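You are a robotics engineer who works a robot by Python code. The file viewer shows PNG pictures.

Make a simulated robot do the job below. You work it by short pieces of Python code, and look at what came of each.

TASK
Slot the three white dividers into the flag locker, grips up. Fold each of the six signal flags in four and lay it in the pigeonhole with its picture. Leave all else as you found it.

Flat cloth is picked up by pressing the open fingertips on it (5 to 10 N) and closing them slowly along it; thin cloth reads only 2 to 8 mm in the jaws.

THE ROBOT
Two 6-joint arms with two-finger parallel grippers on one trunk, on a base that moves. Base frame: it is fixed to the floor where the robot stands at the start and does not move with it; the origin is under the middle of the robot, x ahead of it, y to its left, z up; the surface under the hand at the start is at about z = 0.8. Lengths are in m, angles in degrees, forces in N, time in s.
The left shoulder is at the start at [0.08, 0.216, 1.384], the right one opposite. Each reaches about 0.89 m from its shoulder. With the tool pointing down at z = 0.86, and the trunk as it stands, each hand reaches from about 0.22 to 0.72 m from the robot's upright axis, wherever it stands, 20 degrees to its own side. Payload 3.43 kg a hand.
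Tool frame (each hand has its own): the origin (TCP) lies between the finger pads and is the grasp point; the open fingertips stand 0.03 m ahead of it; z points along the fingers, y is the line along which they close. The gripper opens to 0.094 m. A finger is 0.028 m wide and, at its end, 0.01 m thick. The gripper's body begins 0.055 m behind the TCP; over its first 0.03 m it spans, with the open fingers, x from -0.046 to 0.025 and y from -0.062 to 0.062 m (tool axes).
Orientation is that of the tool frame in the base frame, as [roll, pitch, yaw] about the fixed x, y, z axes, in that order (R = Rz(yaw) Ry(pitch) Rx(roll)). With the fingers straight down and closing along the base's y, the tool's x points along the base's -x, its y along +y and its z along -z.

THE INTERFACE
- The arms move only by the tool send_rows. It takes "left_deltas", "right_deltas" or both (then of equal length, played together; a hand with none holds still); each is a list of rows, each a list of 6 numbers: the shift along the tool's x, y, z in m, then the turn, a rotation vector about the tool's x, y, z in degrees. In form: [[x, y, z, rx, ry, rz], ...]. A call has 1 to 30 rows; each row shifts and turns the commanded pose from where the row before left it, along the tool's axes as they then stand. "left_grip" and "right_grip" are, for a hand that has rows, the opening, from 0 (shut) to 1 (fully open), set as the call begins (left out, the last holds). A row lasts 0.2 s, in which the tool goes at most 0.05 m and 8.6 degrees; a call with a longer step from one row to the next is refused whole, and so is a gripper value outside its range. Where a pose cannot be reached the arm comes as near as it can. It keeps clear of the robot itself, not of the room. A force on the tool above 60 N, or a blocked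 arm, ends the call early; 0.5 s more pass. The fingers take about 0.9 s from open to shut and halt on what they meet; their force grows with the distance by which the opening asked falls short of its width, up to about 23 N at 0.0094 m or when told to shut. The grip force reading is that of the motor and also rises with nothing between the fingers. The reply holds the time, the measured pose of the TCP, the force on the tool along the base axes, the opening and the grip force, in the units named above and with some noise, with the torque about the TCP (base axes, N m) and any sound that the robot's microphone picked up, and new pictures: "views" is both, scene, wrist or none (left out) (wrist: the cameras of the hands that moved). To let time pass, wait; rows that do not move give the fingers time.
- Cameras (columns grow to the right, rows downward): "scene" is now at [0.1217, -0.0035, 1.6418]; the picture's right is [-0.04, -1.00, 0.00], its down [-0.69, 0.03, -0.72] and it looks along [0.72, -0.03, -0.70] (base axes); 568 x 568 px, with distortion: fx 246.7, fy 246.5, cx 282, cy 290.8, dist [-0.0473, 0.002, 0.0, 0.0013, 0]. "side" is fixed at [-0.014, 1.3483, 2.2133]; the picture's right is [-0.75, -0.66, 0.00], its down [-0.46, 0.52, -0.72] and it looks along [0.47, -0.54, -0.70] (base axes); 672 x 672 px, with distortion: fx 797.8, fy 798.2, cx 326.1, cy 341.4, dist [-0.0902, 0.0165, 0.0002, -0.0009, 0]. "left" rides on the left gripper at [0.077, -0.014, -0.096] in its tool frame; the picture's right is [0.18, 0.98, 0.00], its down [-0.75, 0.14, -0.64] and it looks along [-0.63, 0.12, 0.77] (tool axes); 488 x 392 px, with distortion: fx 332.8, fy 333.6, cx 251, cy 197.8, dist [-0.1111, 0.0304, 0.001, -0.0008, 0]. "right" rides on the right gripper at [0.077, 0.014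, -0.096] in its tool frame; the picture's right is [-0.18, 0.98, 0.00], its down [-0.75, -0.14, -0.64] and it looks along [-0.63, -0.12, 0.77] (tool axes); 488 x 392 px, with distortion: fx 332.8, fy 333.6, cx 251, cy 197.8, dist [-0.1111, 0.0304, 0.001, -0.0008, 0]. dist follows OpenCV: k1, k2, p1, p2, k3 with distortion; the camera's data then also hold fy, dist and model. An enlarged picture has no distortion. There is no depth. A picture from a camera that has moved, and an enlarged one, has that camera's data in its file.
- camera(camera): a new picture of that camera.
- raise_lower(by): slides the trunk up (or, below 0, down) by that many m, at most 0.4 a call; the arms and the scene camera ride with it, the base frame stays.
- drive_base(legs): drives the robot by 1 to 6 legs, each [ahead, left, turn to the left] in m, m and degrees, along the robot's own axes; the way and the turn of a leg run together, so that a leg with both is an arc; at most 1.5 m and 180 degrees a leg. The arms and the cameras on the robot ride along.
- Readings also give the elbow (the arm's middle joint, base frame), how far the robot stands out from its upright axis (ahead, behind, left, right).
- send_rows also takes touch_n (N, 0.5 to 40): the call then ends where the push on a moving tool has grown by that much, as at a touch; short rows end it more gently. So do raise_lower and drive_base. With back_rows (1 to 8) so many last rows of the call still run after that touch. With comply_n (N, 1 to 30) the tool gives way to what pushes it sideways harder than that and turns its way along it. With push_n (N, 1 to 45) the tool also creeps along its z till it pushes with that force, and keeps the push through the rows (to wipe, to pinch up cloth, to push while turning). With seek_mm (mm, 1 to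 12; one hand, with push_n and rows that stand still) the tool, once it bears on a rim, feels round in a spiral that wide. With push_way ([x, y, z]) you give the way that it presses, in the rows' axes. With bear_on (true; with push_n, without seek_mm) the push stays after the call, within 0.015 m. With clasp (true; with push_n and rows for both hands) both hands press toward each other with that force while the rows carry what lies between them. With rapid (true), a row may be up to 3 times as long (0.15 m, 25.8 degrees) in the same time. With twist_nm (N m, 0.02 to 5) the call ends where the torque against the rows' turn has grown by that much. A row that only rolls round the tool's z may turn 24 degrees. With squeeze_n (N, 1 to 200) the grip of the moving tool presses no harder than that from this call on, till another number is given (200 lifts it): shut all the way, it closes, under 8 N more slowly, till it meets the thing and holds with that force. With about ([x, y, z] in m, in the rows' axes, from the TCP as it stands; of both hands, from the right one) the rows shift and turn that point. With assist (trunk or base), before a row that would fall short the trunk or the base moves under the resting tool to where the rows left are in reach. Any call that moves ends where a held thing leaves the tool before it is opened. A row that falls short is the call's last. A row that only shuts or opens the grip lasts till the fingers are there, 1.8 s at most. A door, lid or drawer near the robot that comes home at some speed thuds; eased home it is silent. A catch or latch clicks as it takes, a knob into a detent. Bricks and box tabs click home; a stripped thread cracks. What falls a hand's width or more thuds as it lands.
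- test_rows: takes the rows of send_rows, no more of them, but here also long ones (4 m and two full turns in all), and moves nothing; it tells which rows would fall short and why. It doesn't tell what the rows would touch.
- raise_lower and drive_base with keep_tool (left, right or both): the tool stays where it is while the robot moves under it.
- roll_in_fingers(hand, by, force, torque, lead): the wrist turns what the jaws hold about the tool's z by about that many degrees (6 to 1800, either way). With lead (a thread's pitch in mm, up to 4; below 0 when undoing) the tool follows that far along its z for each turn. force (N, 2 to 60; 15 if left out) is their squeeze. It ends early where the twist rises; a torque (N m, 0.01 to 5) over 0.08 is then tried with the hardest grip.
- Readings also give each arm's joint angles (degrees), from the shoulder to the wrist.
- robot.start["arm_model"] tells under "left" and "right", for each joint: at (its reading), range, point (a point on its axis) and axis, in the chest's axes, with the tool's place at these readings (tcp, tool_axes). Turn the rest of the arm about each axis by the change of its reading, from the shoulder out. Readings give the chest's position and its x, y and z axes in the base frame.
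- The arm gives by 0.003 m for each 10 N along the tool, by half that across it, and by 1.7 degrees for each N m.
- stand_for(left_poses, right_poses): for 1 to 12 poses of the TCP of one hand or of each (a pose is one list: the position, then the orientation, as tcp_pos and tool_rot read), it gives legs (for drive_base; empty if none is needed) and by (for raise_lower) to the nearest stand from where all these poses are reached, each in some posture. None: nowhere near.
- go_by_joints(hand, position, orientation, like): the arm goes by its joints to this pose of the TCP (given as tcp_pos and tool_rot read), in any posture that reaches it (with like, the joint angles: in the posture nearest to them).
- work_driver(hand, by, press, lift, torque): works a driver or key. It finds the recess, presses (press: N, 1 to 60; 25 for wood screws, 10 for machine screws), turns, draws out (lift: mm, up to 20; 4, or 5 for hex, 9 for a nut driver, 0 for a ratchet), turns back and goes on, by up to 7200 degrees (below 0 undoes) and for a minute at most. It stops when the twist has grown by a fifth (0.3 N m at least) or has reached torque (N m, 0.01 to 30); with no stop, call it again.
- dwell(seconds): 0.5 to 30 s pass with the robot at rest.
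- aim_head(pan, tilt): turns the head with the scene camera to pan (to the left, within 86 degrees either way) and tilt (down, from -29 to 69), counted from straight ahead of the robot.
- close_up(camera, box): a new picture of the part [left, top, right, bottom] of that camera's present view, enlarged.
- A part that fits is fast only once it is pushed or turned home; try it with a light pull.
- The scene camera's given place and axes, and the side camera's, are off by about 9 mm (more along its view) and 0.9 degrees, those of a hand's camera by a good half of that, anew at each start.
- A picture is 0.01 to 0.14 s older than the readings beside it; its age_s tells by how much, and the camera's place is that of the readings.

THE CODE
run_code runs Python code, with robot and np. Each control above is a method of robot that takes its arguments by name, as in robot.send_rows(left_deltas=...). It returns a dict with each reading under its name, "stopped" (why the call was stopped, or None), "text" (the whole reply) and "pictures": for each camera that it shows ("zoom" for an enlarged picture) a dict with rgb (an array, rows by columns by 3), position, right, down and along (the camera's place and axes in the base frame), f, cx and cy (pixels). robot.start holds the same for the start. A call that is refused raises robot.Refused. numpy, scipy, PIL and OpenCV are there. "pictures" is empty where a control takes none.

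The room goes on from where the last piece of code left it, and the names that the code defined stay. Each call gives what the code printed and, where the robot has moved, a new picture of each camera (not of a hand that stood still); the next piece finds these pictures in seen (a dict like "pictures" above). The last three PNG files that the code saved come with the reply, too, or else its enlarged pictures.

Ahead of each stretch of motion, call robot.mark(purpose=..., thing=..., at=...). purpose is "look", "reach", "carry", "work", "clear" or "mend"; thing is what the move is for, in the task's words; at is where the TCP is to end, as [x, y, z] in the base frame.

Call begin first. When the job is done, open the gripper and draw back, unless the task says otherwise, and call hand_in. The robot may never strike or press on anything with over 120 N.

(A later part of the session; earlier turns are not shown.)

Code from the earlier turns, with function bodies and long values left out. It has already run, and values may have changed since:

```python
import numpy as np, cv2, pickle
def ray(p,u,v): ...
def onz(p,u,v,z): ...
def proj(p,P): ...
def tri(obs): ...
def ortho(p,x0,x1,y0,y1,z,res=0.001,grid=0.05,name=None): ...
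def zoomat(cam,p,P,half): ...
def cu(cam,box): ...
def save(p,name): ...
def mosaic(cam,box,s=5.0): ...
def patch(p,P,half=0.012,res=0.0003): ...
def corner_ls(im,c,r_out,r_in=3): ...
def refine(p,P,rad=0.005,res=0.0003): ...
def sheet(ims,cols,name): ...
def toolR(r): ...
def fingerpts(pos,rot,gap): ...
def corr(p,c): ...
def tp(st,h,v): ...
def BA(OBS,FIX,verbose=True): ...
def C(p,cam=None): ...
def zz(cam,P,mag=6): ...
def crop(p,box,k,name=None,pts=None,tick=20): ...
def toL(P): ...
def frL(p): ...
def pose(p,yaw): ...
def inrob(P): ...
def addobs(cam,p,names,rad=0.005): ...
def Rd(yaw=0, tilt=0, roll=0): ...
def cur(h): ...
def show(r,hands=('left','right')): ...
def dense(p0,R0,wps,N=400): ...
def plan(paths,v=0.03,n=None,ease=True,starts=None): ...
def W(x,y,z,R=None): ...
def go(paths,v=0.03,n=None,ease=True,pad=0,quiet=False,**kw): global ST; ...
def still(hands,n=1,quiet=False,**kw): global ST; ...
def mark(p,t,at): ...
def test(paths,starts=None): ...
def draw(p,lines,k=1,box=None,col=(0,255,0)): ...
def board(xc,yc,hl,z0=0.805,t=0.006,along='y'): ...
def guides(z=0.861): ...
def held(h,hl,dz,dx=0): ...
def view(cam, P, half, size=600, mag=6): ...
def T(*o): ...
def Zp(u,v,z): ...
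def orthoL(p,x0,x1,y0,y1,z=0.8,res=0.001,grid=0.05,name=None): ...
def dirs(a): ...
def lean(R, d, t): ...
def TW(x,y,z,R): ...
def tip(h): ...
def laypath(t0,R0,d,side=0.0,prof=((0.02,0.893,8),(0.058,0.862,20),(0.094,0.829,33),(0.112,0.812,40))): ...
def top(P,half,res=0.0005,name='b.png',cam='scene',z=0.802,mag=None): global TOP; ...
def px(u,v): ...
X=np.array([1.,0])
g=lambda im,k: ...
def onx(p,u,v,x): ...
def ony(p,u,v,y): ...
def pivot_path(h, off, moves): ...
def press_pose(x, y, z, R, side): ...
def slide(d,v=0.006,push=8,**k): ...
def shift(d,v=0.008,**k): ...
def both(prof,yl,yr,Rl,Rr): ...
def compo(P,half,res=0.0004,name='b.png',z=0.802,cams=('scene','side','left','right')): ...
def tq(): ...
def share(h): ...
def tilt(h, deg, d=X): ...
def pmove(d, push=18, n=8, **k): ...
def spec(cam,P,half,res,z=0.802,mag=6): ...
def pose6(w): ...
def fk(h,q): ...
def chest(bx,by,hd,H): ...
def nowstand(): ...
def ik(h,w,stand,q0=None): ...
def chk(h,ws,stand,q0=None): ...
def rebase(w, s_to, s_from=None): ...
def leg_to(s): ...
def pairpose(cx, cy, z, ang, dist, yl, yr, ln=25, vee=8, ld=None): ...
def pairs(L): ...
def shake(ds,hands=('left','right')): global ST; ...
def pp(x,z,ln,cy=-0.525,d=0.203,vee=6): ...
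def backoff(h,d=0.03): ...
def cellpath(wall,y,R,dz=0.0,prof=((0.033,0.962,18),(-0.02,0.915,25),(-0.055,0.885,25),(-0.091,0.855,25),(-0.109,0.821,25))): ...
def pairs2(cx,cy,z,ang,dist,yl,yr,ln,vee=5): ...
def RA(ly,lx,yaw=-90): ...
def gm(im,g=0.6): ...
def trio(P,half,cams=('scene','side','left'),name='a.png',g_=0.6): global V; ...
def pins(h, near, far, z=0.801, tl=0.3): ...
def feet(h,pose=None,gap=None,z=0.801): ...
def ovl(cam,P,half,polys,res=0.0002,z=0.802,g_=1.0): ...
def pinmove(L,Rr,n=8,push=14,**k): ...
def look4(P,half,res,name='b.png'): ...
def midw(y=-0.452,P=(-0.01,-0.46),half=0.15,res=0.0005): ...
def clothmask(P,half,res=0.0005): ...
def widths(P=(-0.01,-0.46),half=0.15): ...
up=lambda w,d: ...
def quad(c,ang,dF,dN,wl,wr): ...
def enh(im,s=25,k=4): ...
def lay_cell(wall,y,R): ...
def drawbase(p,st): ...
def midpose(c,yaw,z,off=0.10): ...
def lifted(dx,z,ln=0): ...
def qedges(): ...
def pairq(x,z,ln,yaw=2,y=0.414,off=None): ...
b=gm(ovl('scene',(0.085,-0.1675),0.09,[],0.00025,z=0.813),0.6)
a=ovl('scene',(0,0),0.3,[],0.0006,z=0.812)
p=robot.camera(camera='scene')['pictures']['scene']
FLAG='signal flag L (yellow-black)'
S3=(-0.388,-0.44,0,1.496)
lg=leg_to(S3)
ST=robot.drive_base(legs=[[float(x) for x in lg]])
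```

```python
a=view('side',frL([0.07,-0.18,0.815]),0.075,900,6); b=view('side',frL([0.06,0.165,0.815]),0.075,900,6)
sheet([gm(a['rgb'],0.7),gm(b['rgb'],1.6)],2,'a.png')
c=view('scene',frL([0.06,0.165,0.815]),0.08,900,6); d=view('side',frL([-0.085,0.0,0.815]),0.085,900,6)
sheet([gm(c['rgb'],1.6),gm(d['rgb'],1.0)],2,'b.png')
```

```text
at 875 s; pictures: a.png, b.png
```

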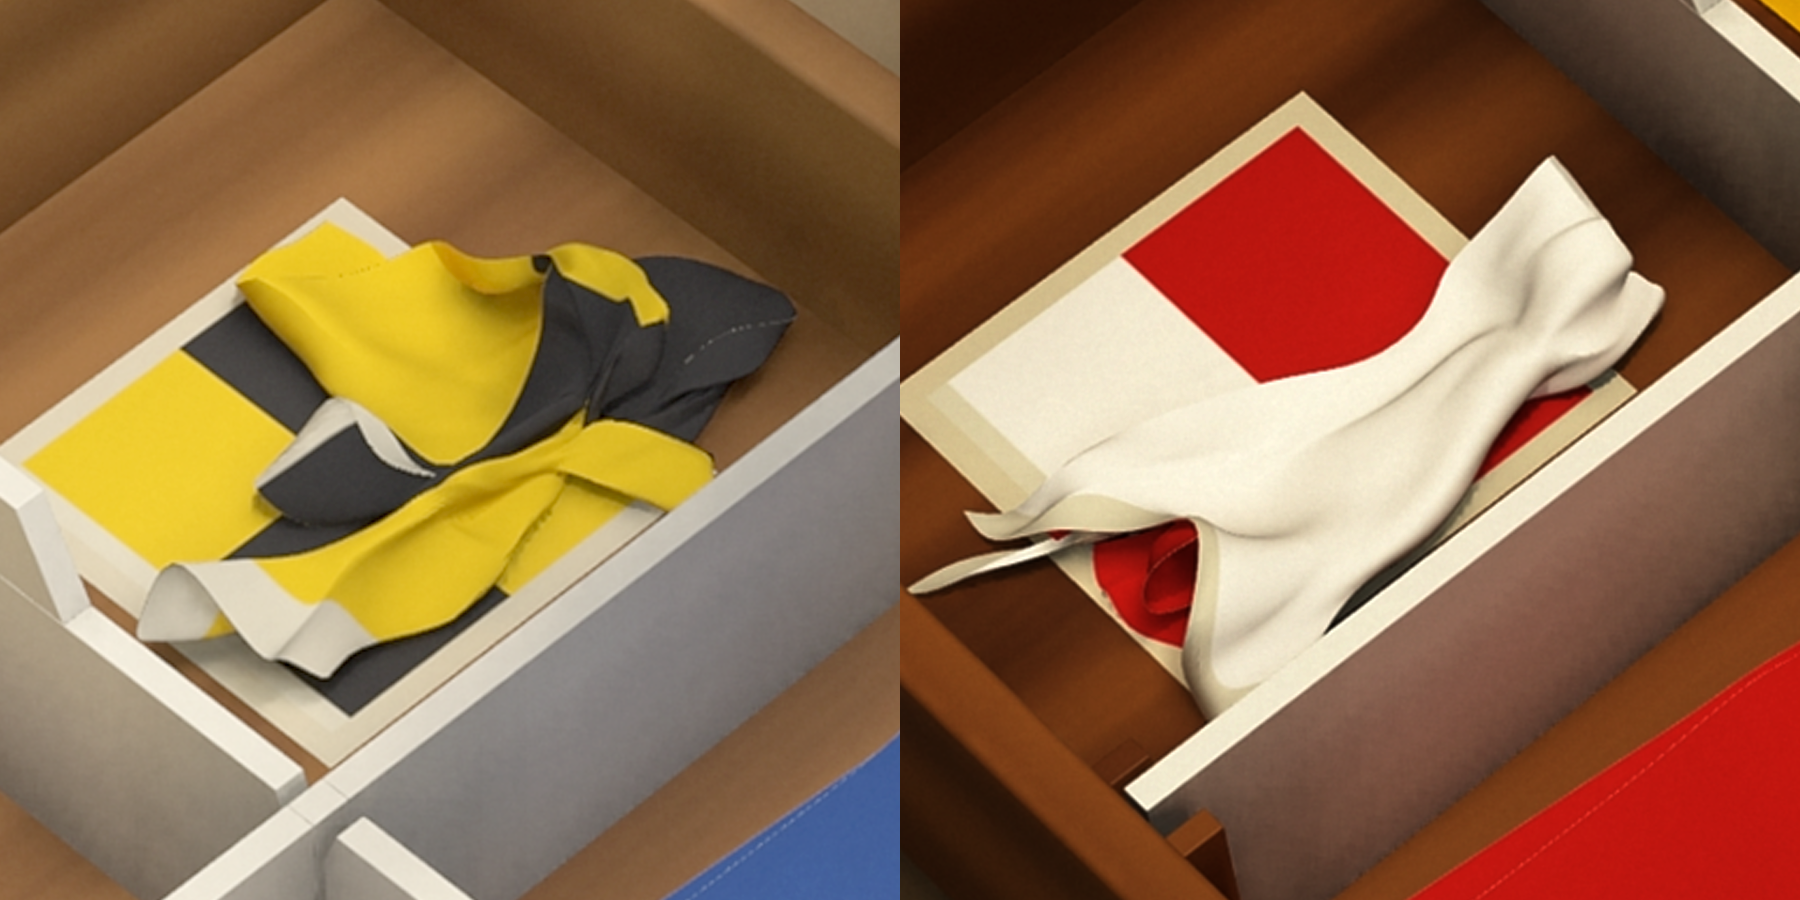

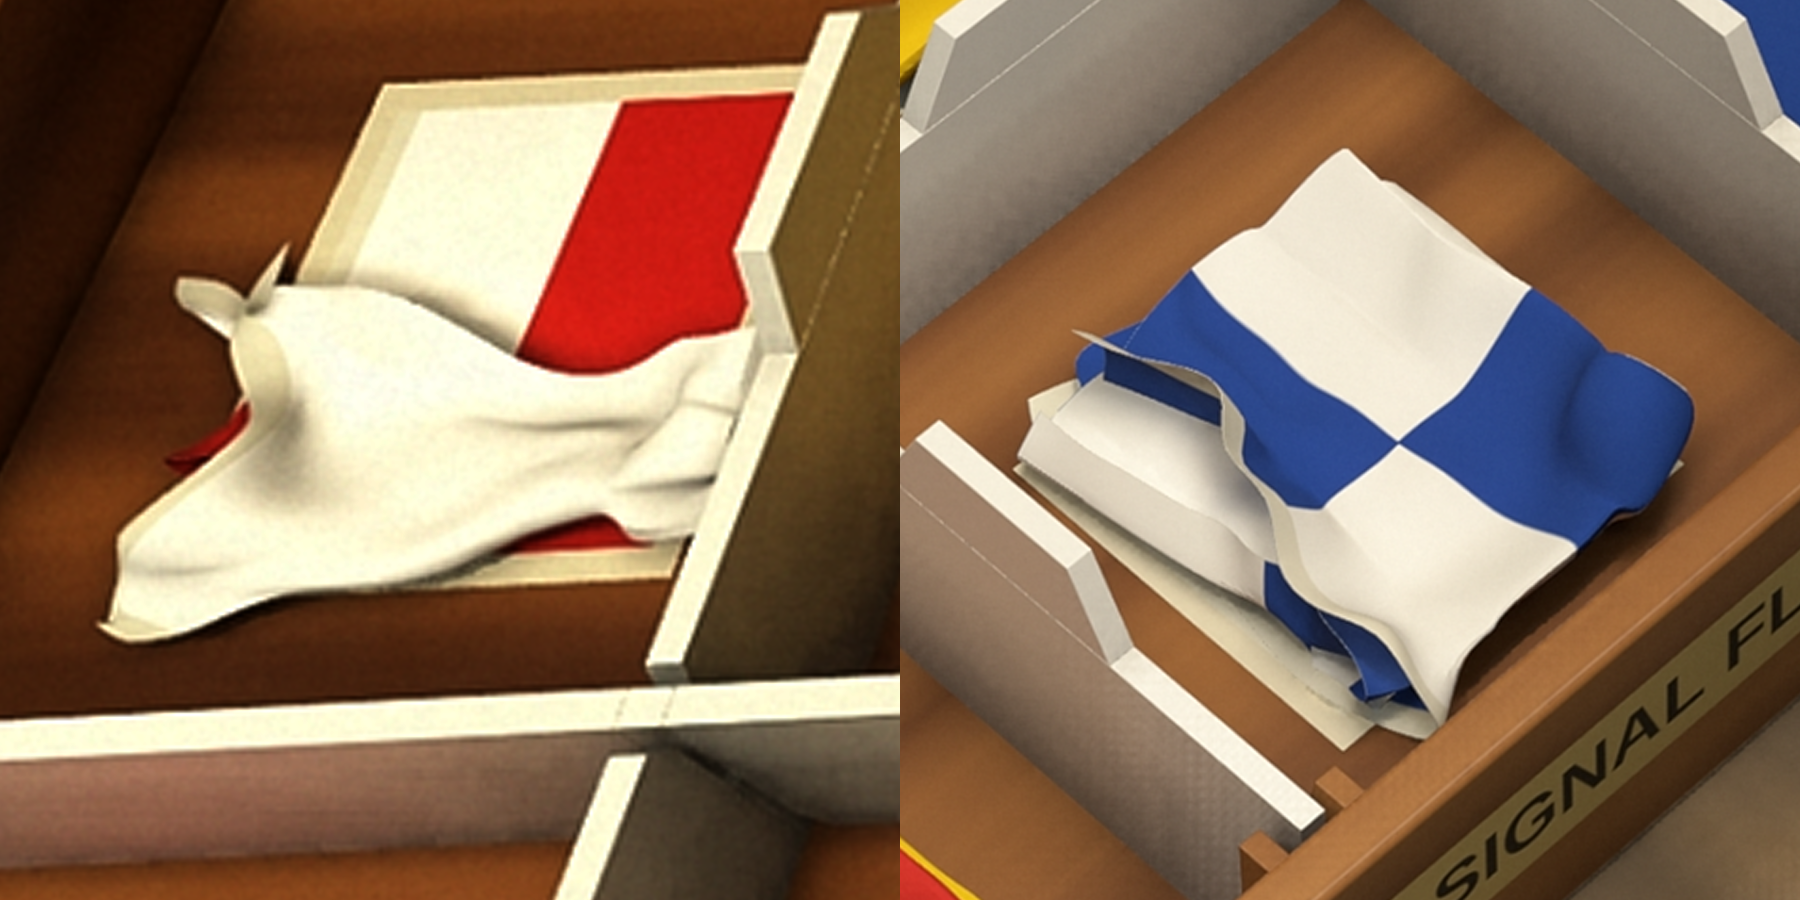

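```python
def recrop(z,P,half,size=900):
    u,v=proj(z,P)[0]; d=(np.array(P)-z['position'])@z['along']; hh=half*z['f']/d; k=size/2/hh
    M=np.array([[k,0,-(u-hh)*k],[0,k,-(v-hh)*k]])
    q=dict(z); q['rgb']=cv2.warpAffine(z['rgb'],M,(size,size),flags=cv2.INTER_CUBIC); q['f']=z['f']*k; q['cx']=(z['cx']-(u-hh))*k; q['cy']=(z['cy']-(v-hh))*k
    return q
s0=recrop(TOP[3],frL([0.07,-0.18,0.815]),0.075)
sheet([gm(a['rgb'],0.7),gm(s0['rgb'],0.7)],2,'a.png')
```

```text
at 875 s; pictures: a.png
```

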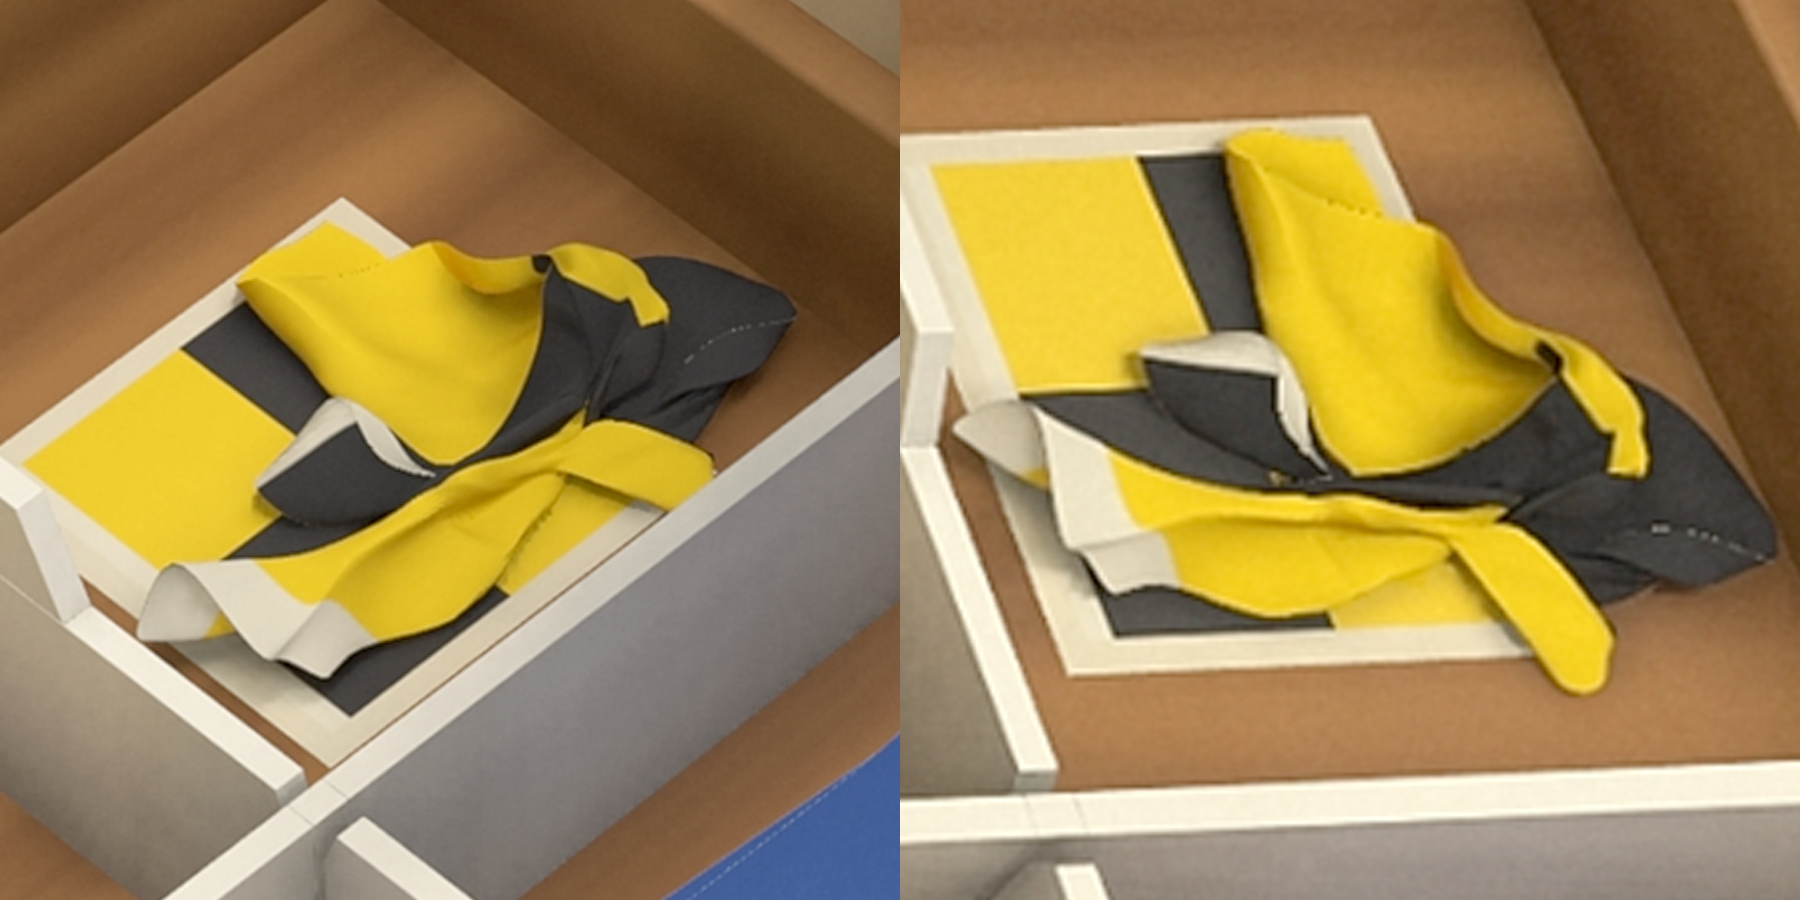

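```python
P={'left':[TW(0.07,-0.17,0.93,lean(Rd(-90),X,4)),TW(0.084,-0.155,0.868,Rd(-90))]}
r=test(P)
if r['text'].startswith('every'):
    mark('mend',FLAG,toL(P['left'][-1][0]))
    go(P,v=0.025,left_grip=0.3)
    f=view('left',frL([0.075,-0.16,0.818]),0.06,900,2.2)
    sheet([gm(a['rgb'],0.7),gm(f['rgb'],0.7)],2,'a.png')
```

```text
every row is in reach
t=876.8 stop=None H=1.496 base=[0.3746, 0.2049, -3.5]
 left L=[ 0.0837 -0.1562  0.8982] rot=[-179.8, 0.0, 86.8] F=[1.4, 0.5, -0.7] gap=0.0284 gf=0.0 J=[10.6, 7.4, 0.0, 82.4, 0.0, -90.1, -100.3]
left joints allow a turn about the tool's z of: [70.0, -270.0]
at 877 s; pictures: scene, left, side, a.png
```

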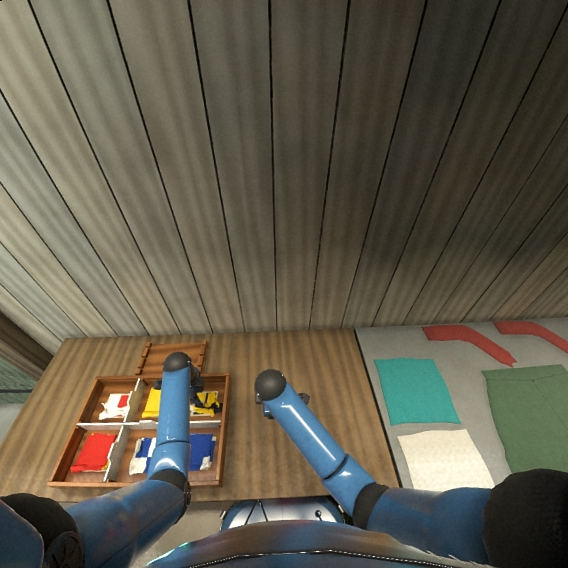

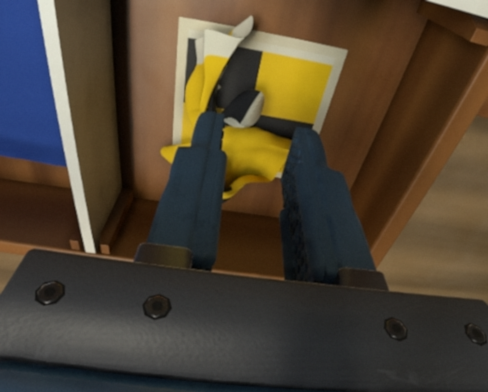

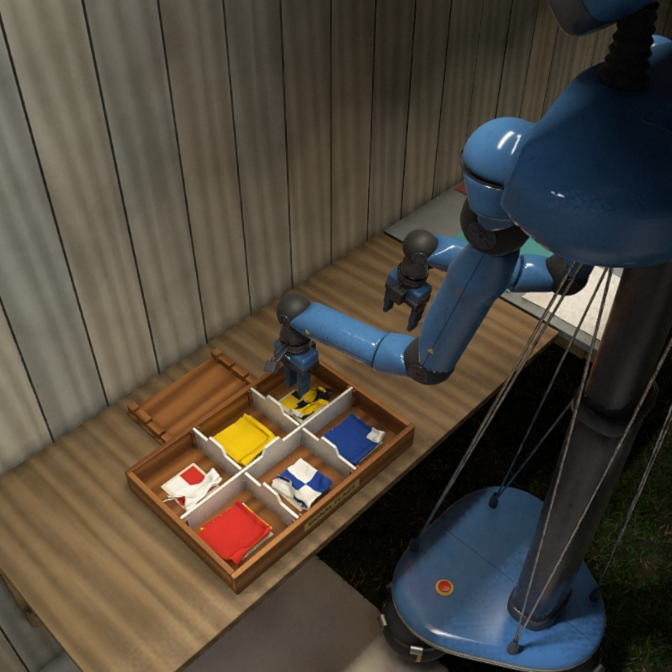

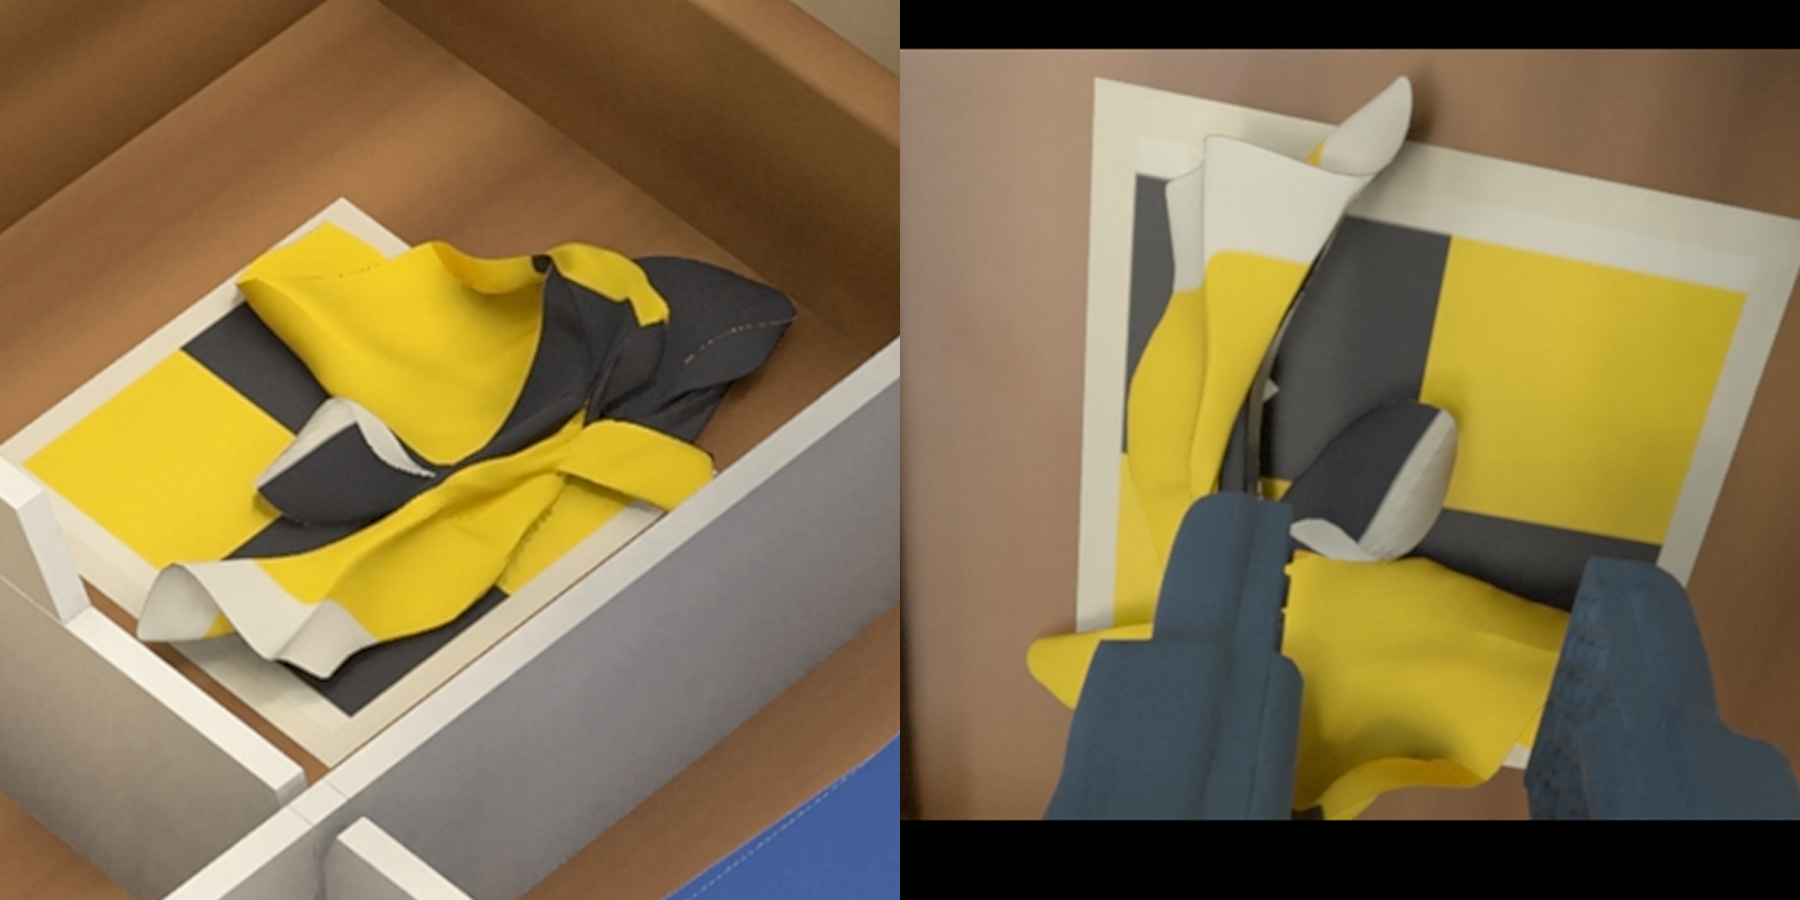

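```python
for n,s,l in [('card',(332,765),(196,78)),('Yh',(328,679),(268,183)),('ridge',(275,658),(305,138)),('ridge in',(322,603),(312,255)),('mid tip',(140,640),(505,77)),('arch',(175,565),(470,175)),('Bh peak',(345,400),(470,558)),('Bh corner',(255,485),(545,410)),('Bh end',(435,473),(392,527))]:
    Pp,e=tri([(a,*s),(f,*l)]); print(n,toL(Pp).round(4),e, toL(onz(f,*l,0.81)).round(3))
print(ST['left_tcp_pos'],f['position'],toL(f['position']))
```

```text
card [ 0.0387 -0.1231  0.8087] [0.0009, 0.0009] [ 0.039 -0.124  0.81 ]
Yh [ 0.0486 -0.1316  0.8149] [0.0006, 0.0006] [ 0.048 -0.134  0.81 ]
ridge [ 0.0532 -0.1242  0.8224] [0.0005, 0.0005] [ 0.052 -0.128  0.81 ]
ridge in [ 0.0552 -0.1364  0.8242] [0.0001, 0.0001] [ 0.054 -0.141  0.81 ]
mid tip [ 0.0747 -0.1146  0.8175] [0.0009, 0.0009] [ 0.074 -0.117  0.81 ]
arch [ 0.0723 -0.1213  0.8327] [0.0012, 0.0012] [ 0.072 -0.128  0.81 ]
Bh peak [ 0.0795 -0.1665  0.8319] [0.0012, 0.0012] [ 0.081 -0.18   0.81 ]
Bh corner [ 0.0868 -0.1521  0.8162] [0.0009, 0.0009] [ 0.087 -0.155  0.81 ]
Bh end [ 0.0688 -0.175   0.8139] [0.0003, 0.0003] [ 0.069 -0.177  0.81 ]
[0.864, 0.4642, 0.8982] [0.8537 0.5384 0.9918] [ 0.0694 -0.0827  0.9918]
at 877 s; pictures: none, as the robot has not moved
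```

```python
Rk=Rd(-118)
P={'left':[TW(0.081,-0.161,0.845,Rk),TW(0.0805,-0.163,0.8185,Rk)]}
r=test(P)
if r['text'].startswith('every'):
    mark('mend',FLAG,toL(P['left'][-1][0]))
    go(P,v=0.014,left_grip=0.19,quiet=True)
    f0=view('left',frL([0.08,-0.16,0.82]),0.04,600,2.2)
    still(['left'],4,left_grip=0,squeeze_n=200)
    f1=view('left',frL([0.08,-0.16,0.82]),0.04,600,2.2); a1=view('side',frL([0.08,-0.17,0.82]),0.06,600,6)
    sheet([gm(x['rgb'],0.7) for x in (f0,f1,a1)],3,'a.png')
```

```text
every row is in reach
t=881.6 stop=None H=1.496 base=[0.3746, 0.2048, -3.5]
 left L=[ 0.0812 -0.1625  0.8488] rot=[179.7, 0.0, 58.9] F=[1.2, 1.0, -1.1] gap=0.0018 gf=22.4 J=[9.8, 8.2, 0.0, 72.4, 0.2, -80.3, -127.5]
left_mean force: [1.18, 1.0, -1.03]
right_mean force: [1.04, -1.08, -2.64]
left joints allow a turn about the tool's z of: [40.0, -300.0]
at 882 s; pictures: scene, left, side, a.png
```

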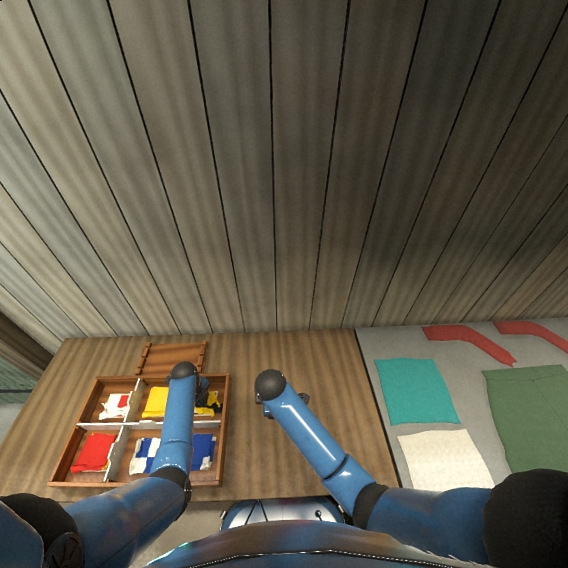

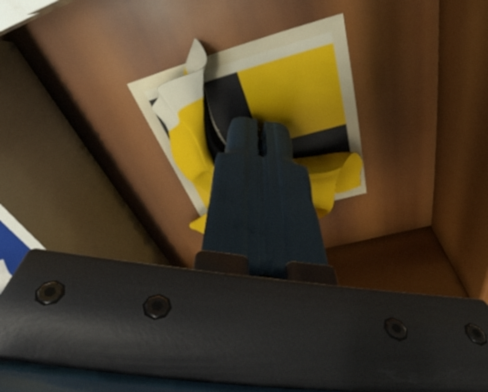

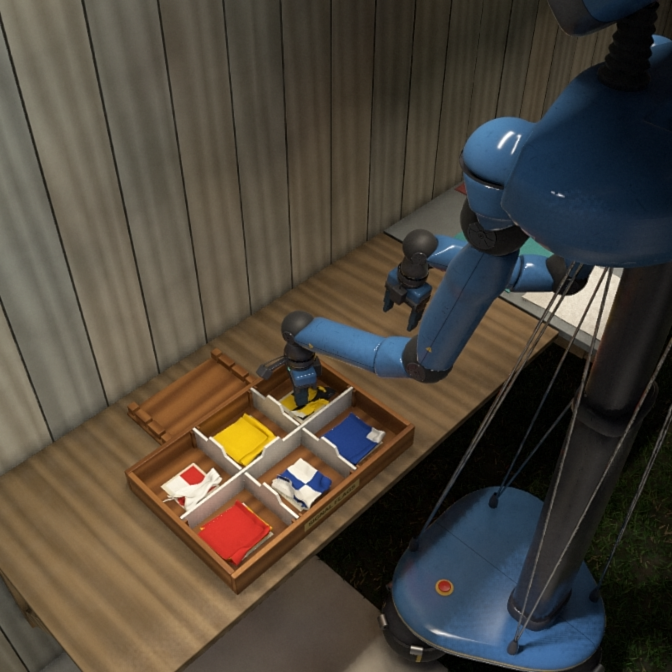

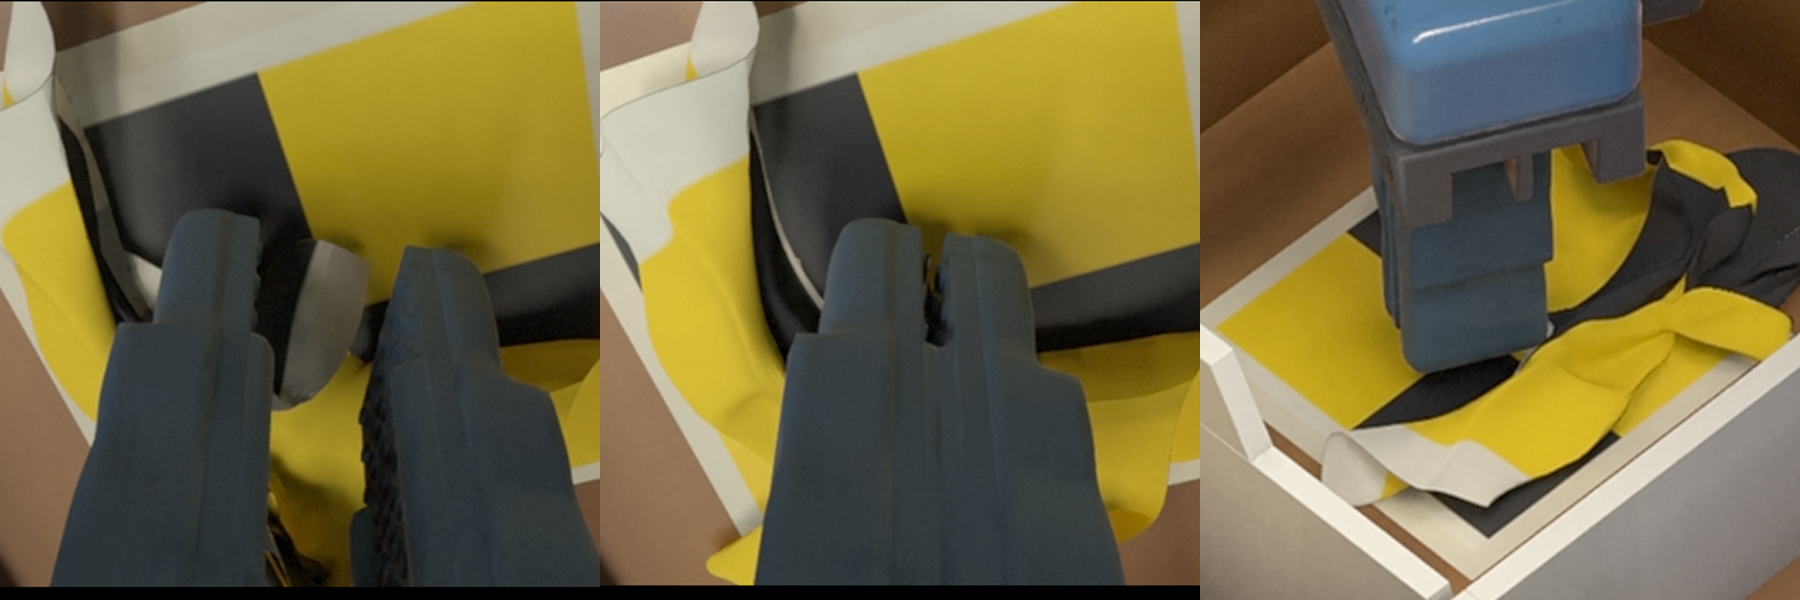

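```python
P={'left':[TW(0.084,-0.17,0.93,lean(Rd(-110),X,3)),TW(0.10,-0.20,1.05,lean(Rd(-100),X,20)),TW(0.14,-0.29,1.10,lean(Rd(-92),X,28)),TW(0.16,-0.38,1.10,lean(Rd(-90),X,28))],
   'right':[TW(0.04,-0.47,0.955,lean(Rd(85),X,12)),TW(0.08,-0.53,0.965,lean(Rd(75),X,14)),TW(0.11,-0.57,0.975,lean(Rd(65),X,16)),TW(0.12,-0.585,0.98,lean(Rd(60),X,16))]}
r=test(P)
if r['text'].startswith('every'):
    mark('mend',FLAG,toL(P['left'][-1][0]))
    go(P,v=0.028,right_grip=0.3)
    Pc=frL([0.16,-0.38,0.98])
    c0=view('scene',Pc,0.15,800,3.5); d0=view('side',Pc,0.15,800,5)
    sheet([gm(c0['rgb'],0.6),gm(d0['rgb'],0.6)],2,'a.png')
```

```text
every row is in reach
t=885.4 stop=None H=1.496 base=[0.3746, 0.2048, -3.5]
 left L=[ 0.1461 -0.3816  1.1256] rot=[151.9, -0.3, 86.8] F=[1.1, 1.7, -1.8] gap=0.0018 gf=22.9 J=[-23.0, 12.3, 0.0, 113.8, -11.2, -99.9, -71.4]
 right L=[ 0.1112 -0.5851  1.0085] rot=[-166.1, 7.7, -122.4] F=[0.8, 0.2, 0.4] gap=0.0286 gf=0.0 J=[-11.8, 4.1, 0.0, 105.0, -3.4, -93.5, -49.0]
left joints allow a turn about the tool's z of: [100.0, -240.0]
right joints allow a turn about the tool's z of: [220.0, -120.0]
at 886 s; pictures: scene, right, left, side, a.png
```

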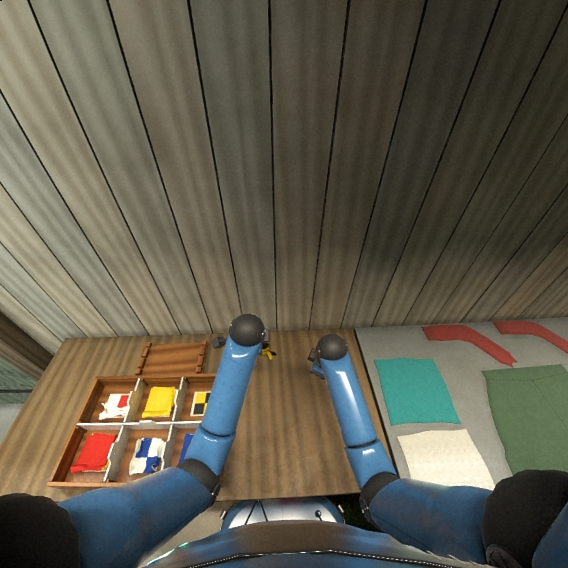

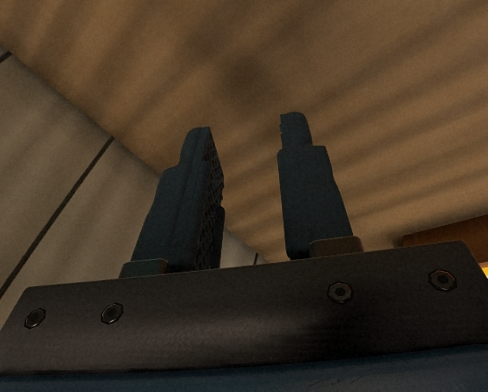

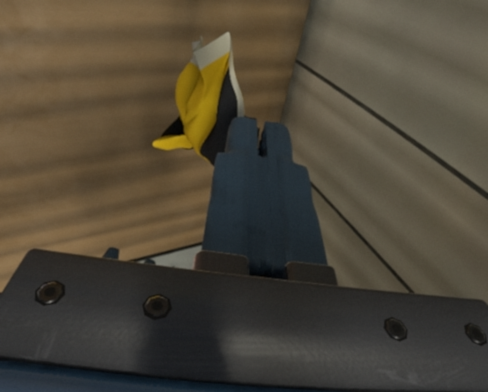

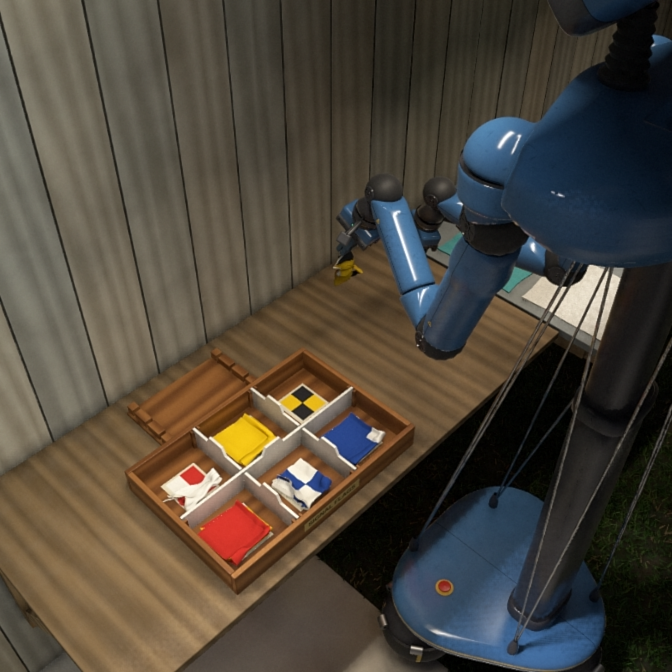

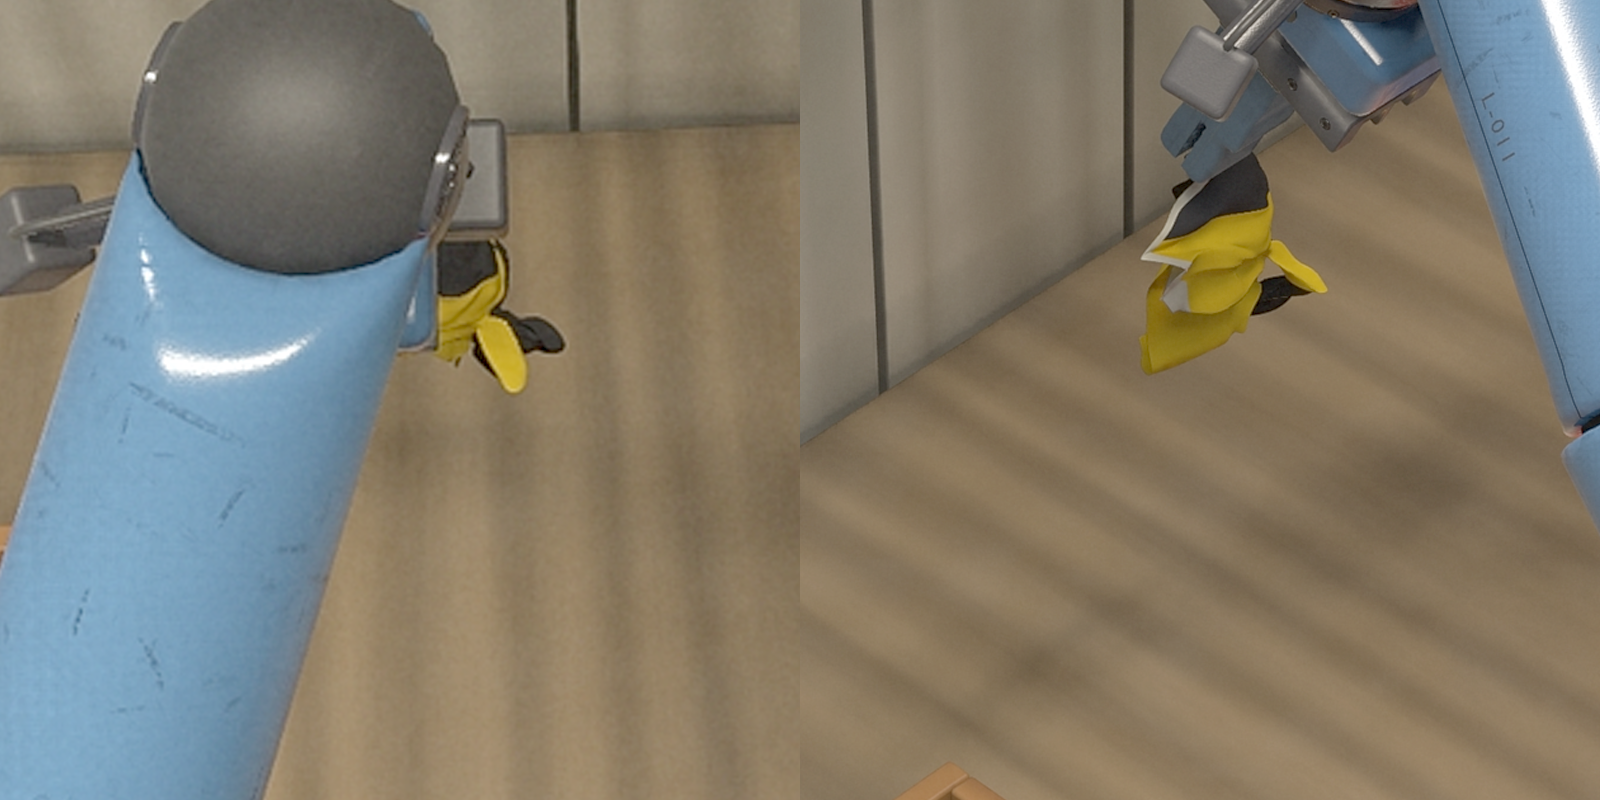

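```python
import time
Pc=frL([0.16,-0.39,1.05])
d0=view('side',Pc,0.08,700,6); f0=view('left',Pc,0.07,700,2.2)
t0=time.time(); ST=robot.dwell(seconds=15); print(time.time()-t0)
d1=view('side',Pc,0.08,700,6); f1=view('left',Pc,0.07,700,2.2)
sheet([gm(x['rgb'],0.6) for x in (d0,d1,f0,f1)],2,'a.png')
```

```text
43.2957718372345
at 903 s; pictures: scene, side, a.png
```

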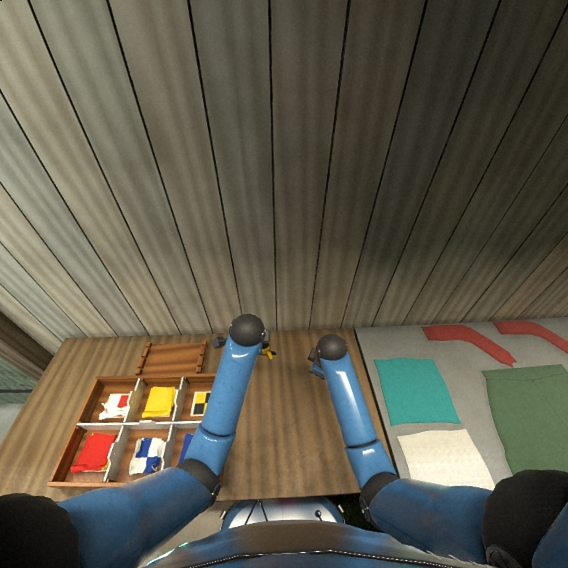

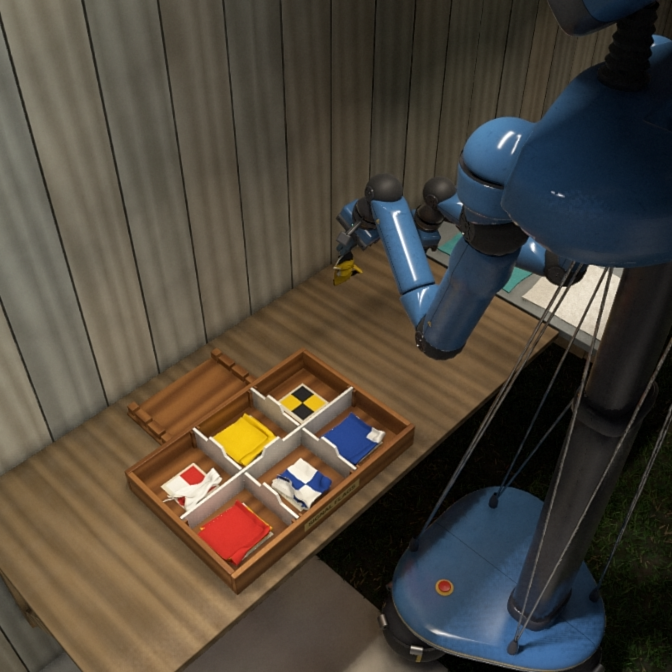

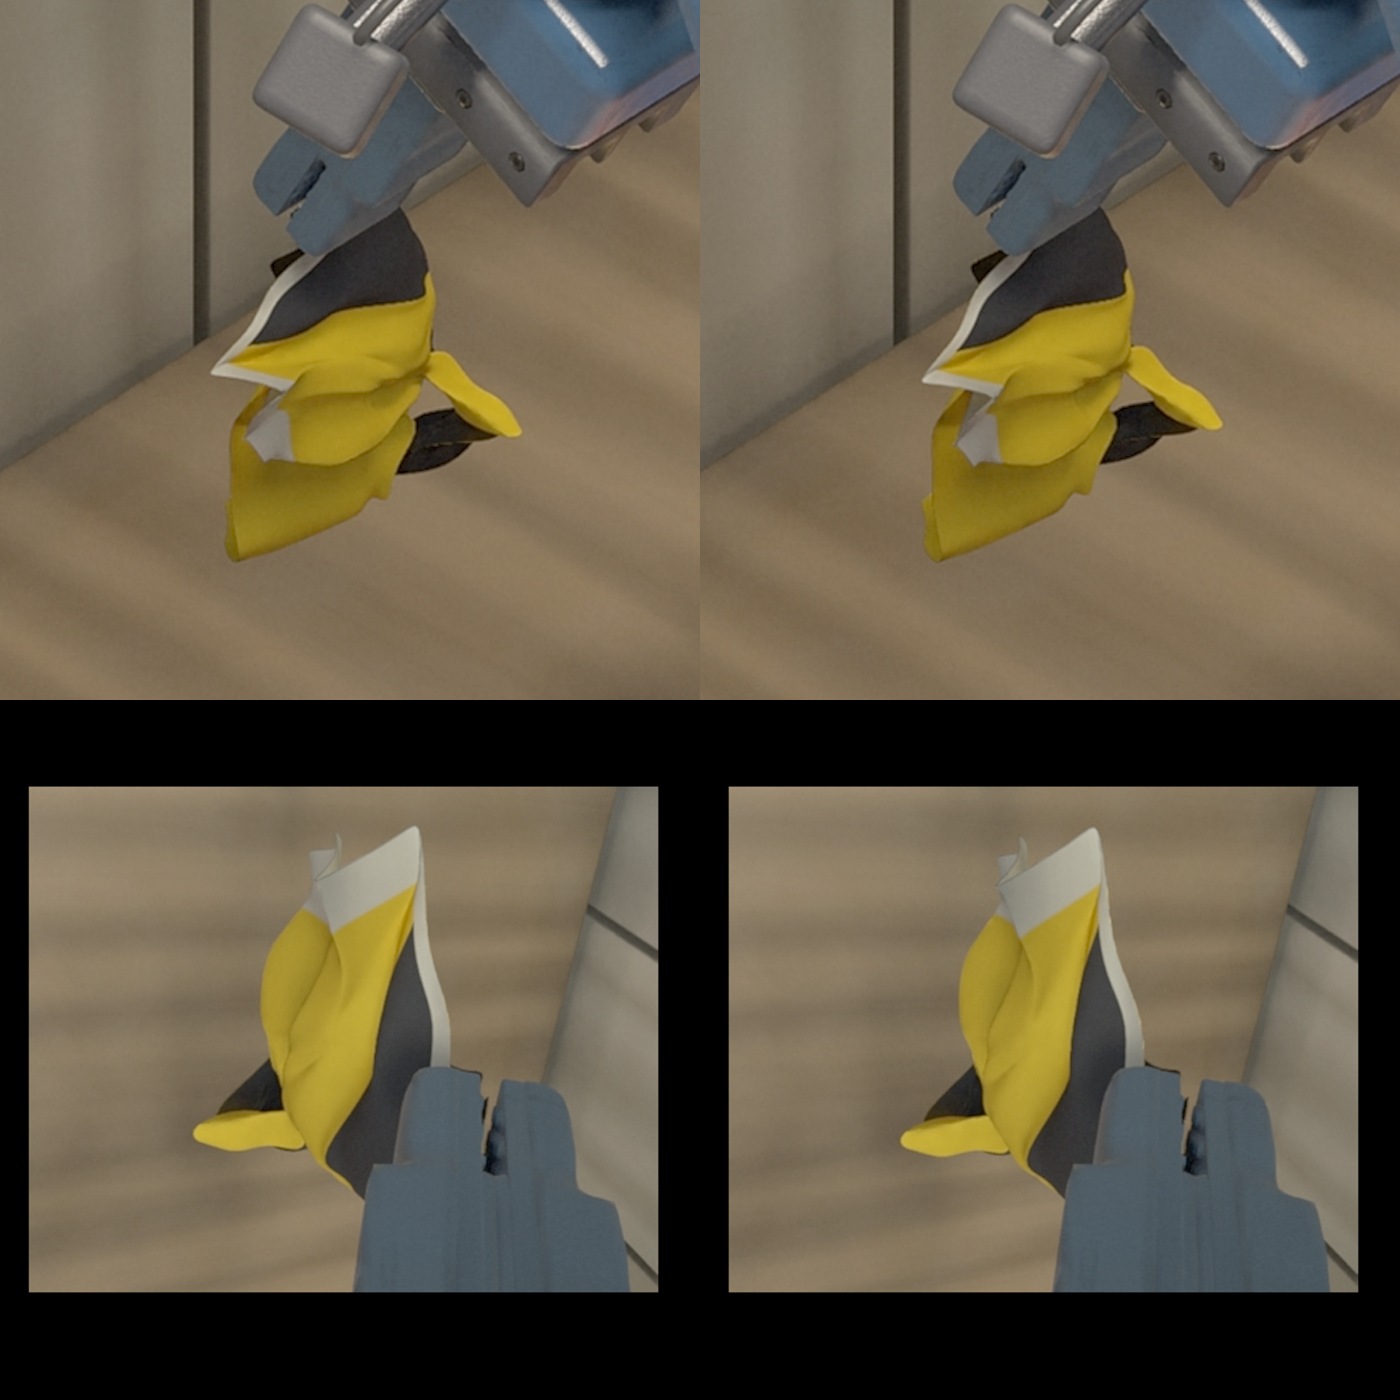

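```python
Pc=frL([0.16,-0.385,1.05])
d1=view('side',Pc,0.06,900,6); f1=view('left',Pc,0.05,900,2.6); c1=view('scene',Pc,0.06,900,6)
sheet([gm(x['rgb'],0.55) for x in (d1,f1)],2,'a.png')
```

```text
at 903 s; pictures: a.png
```

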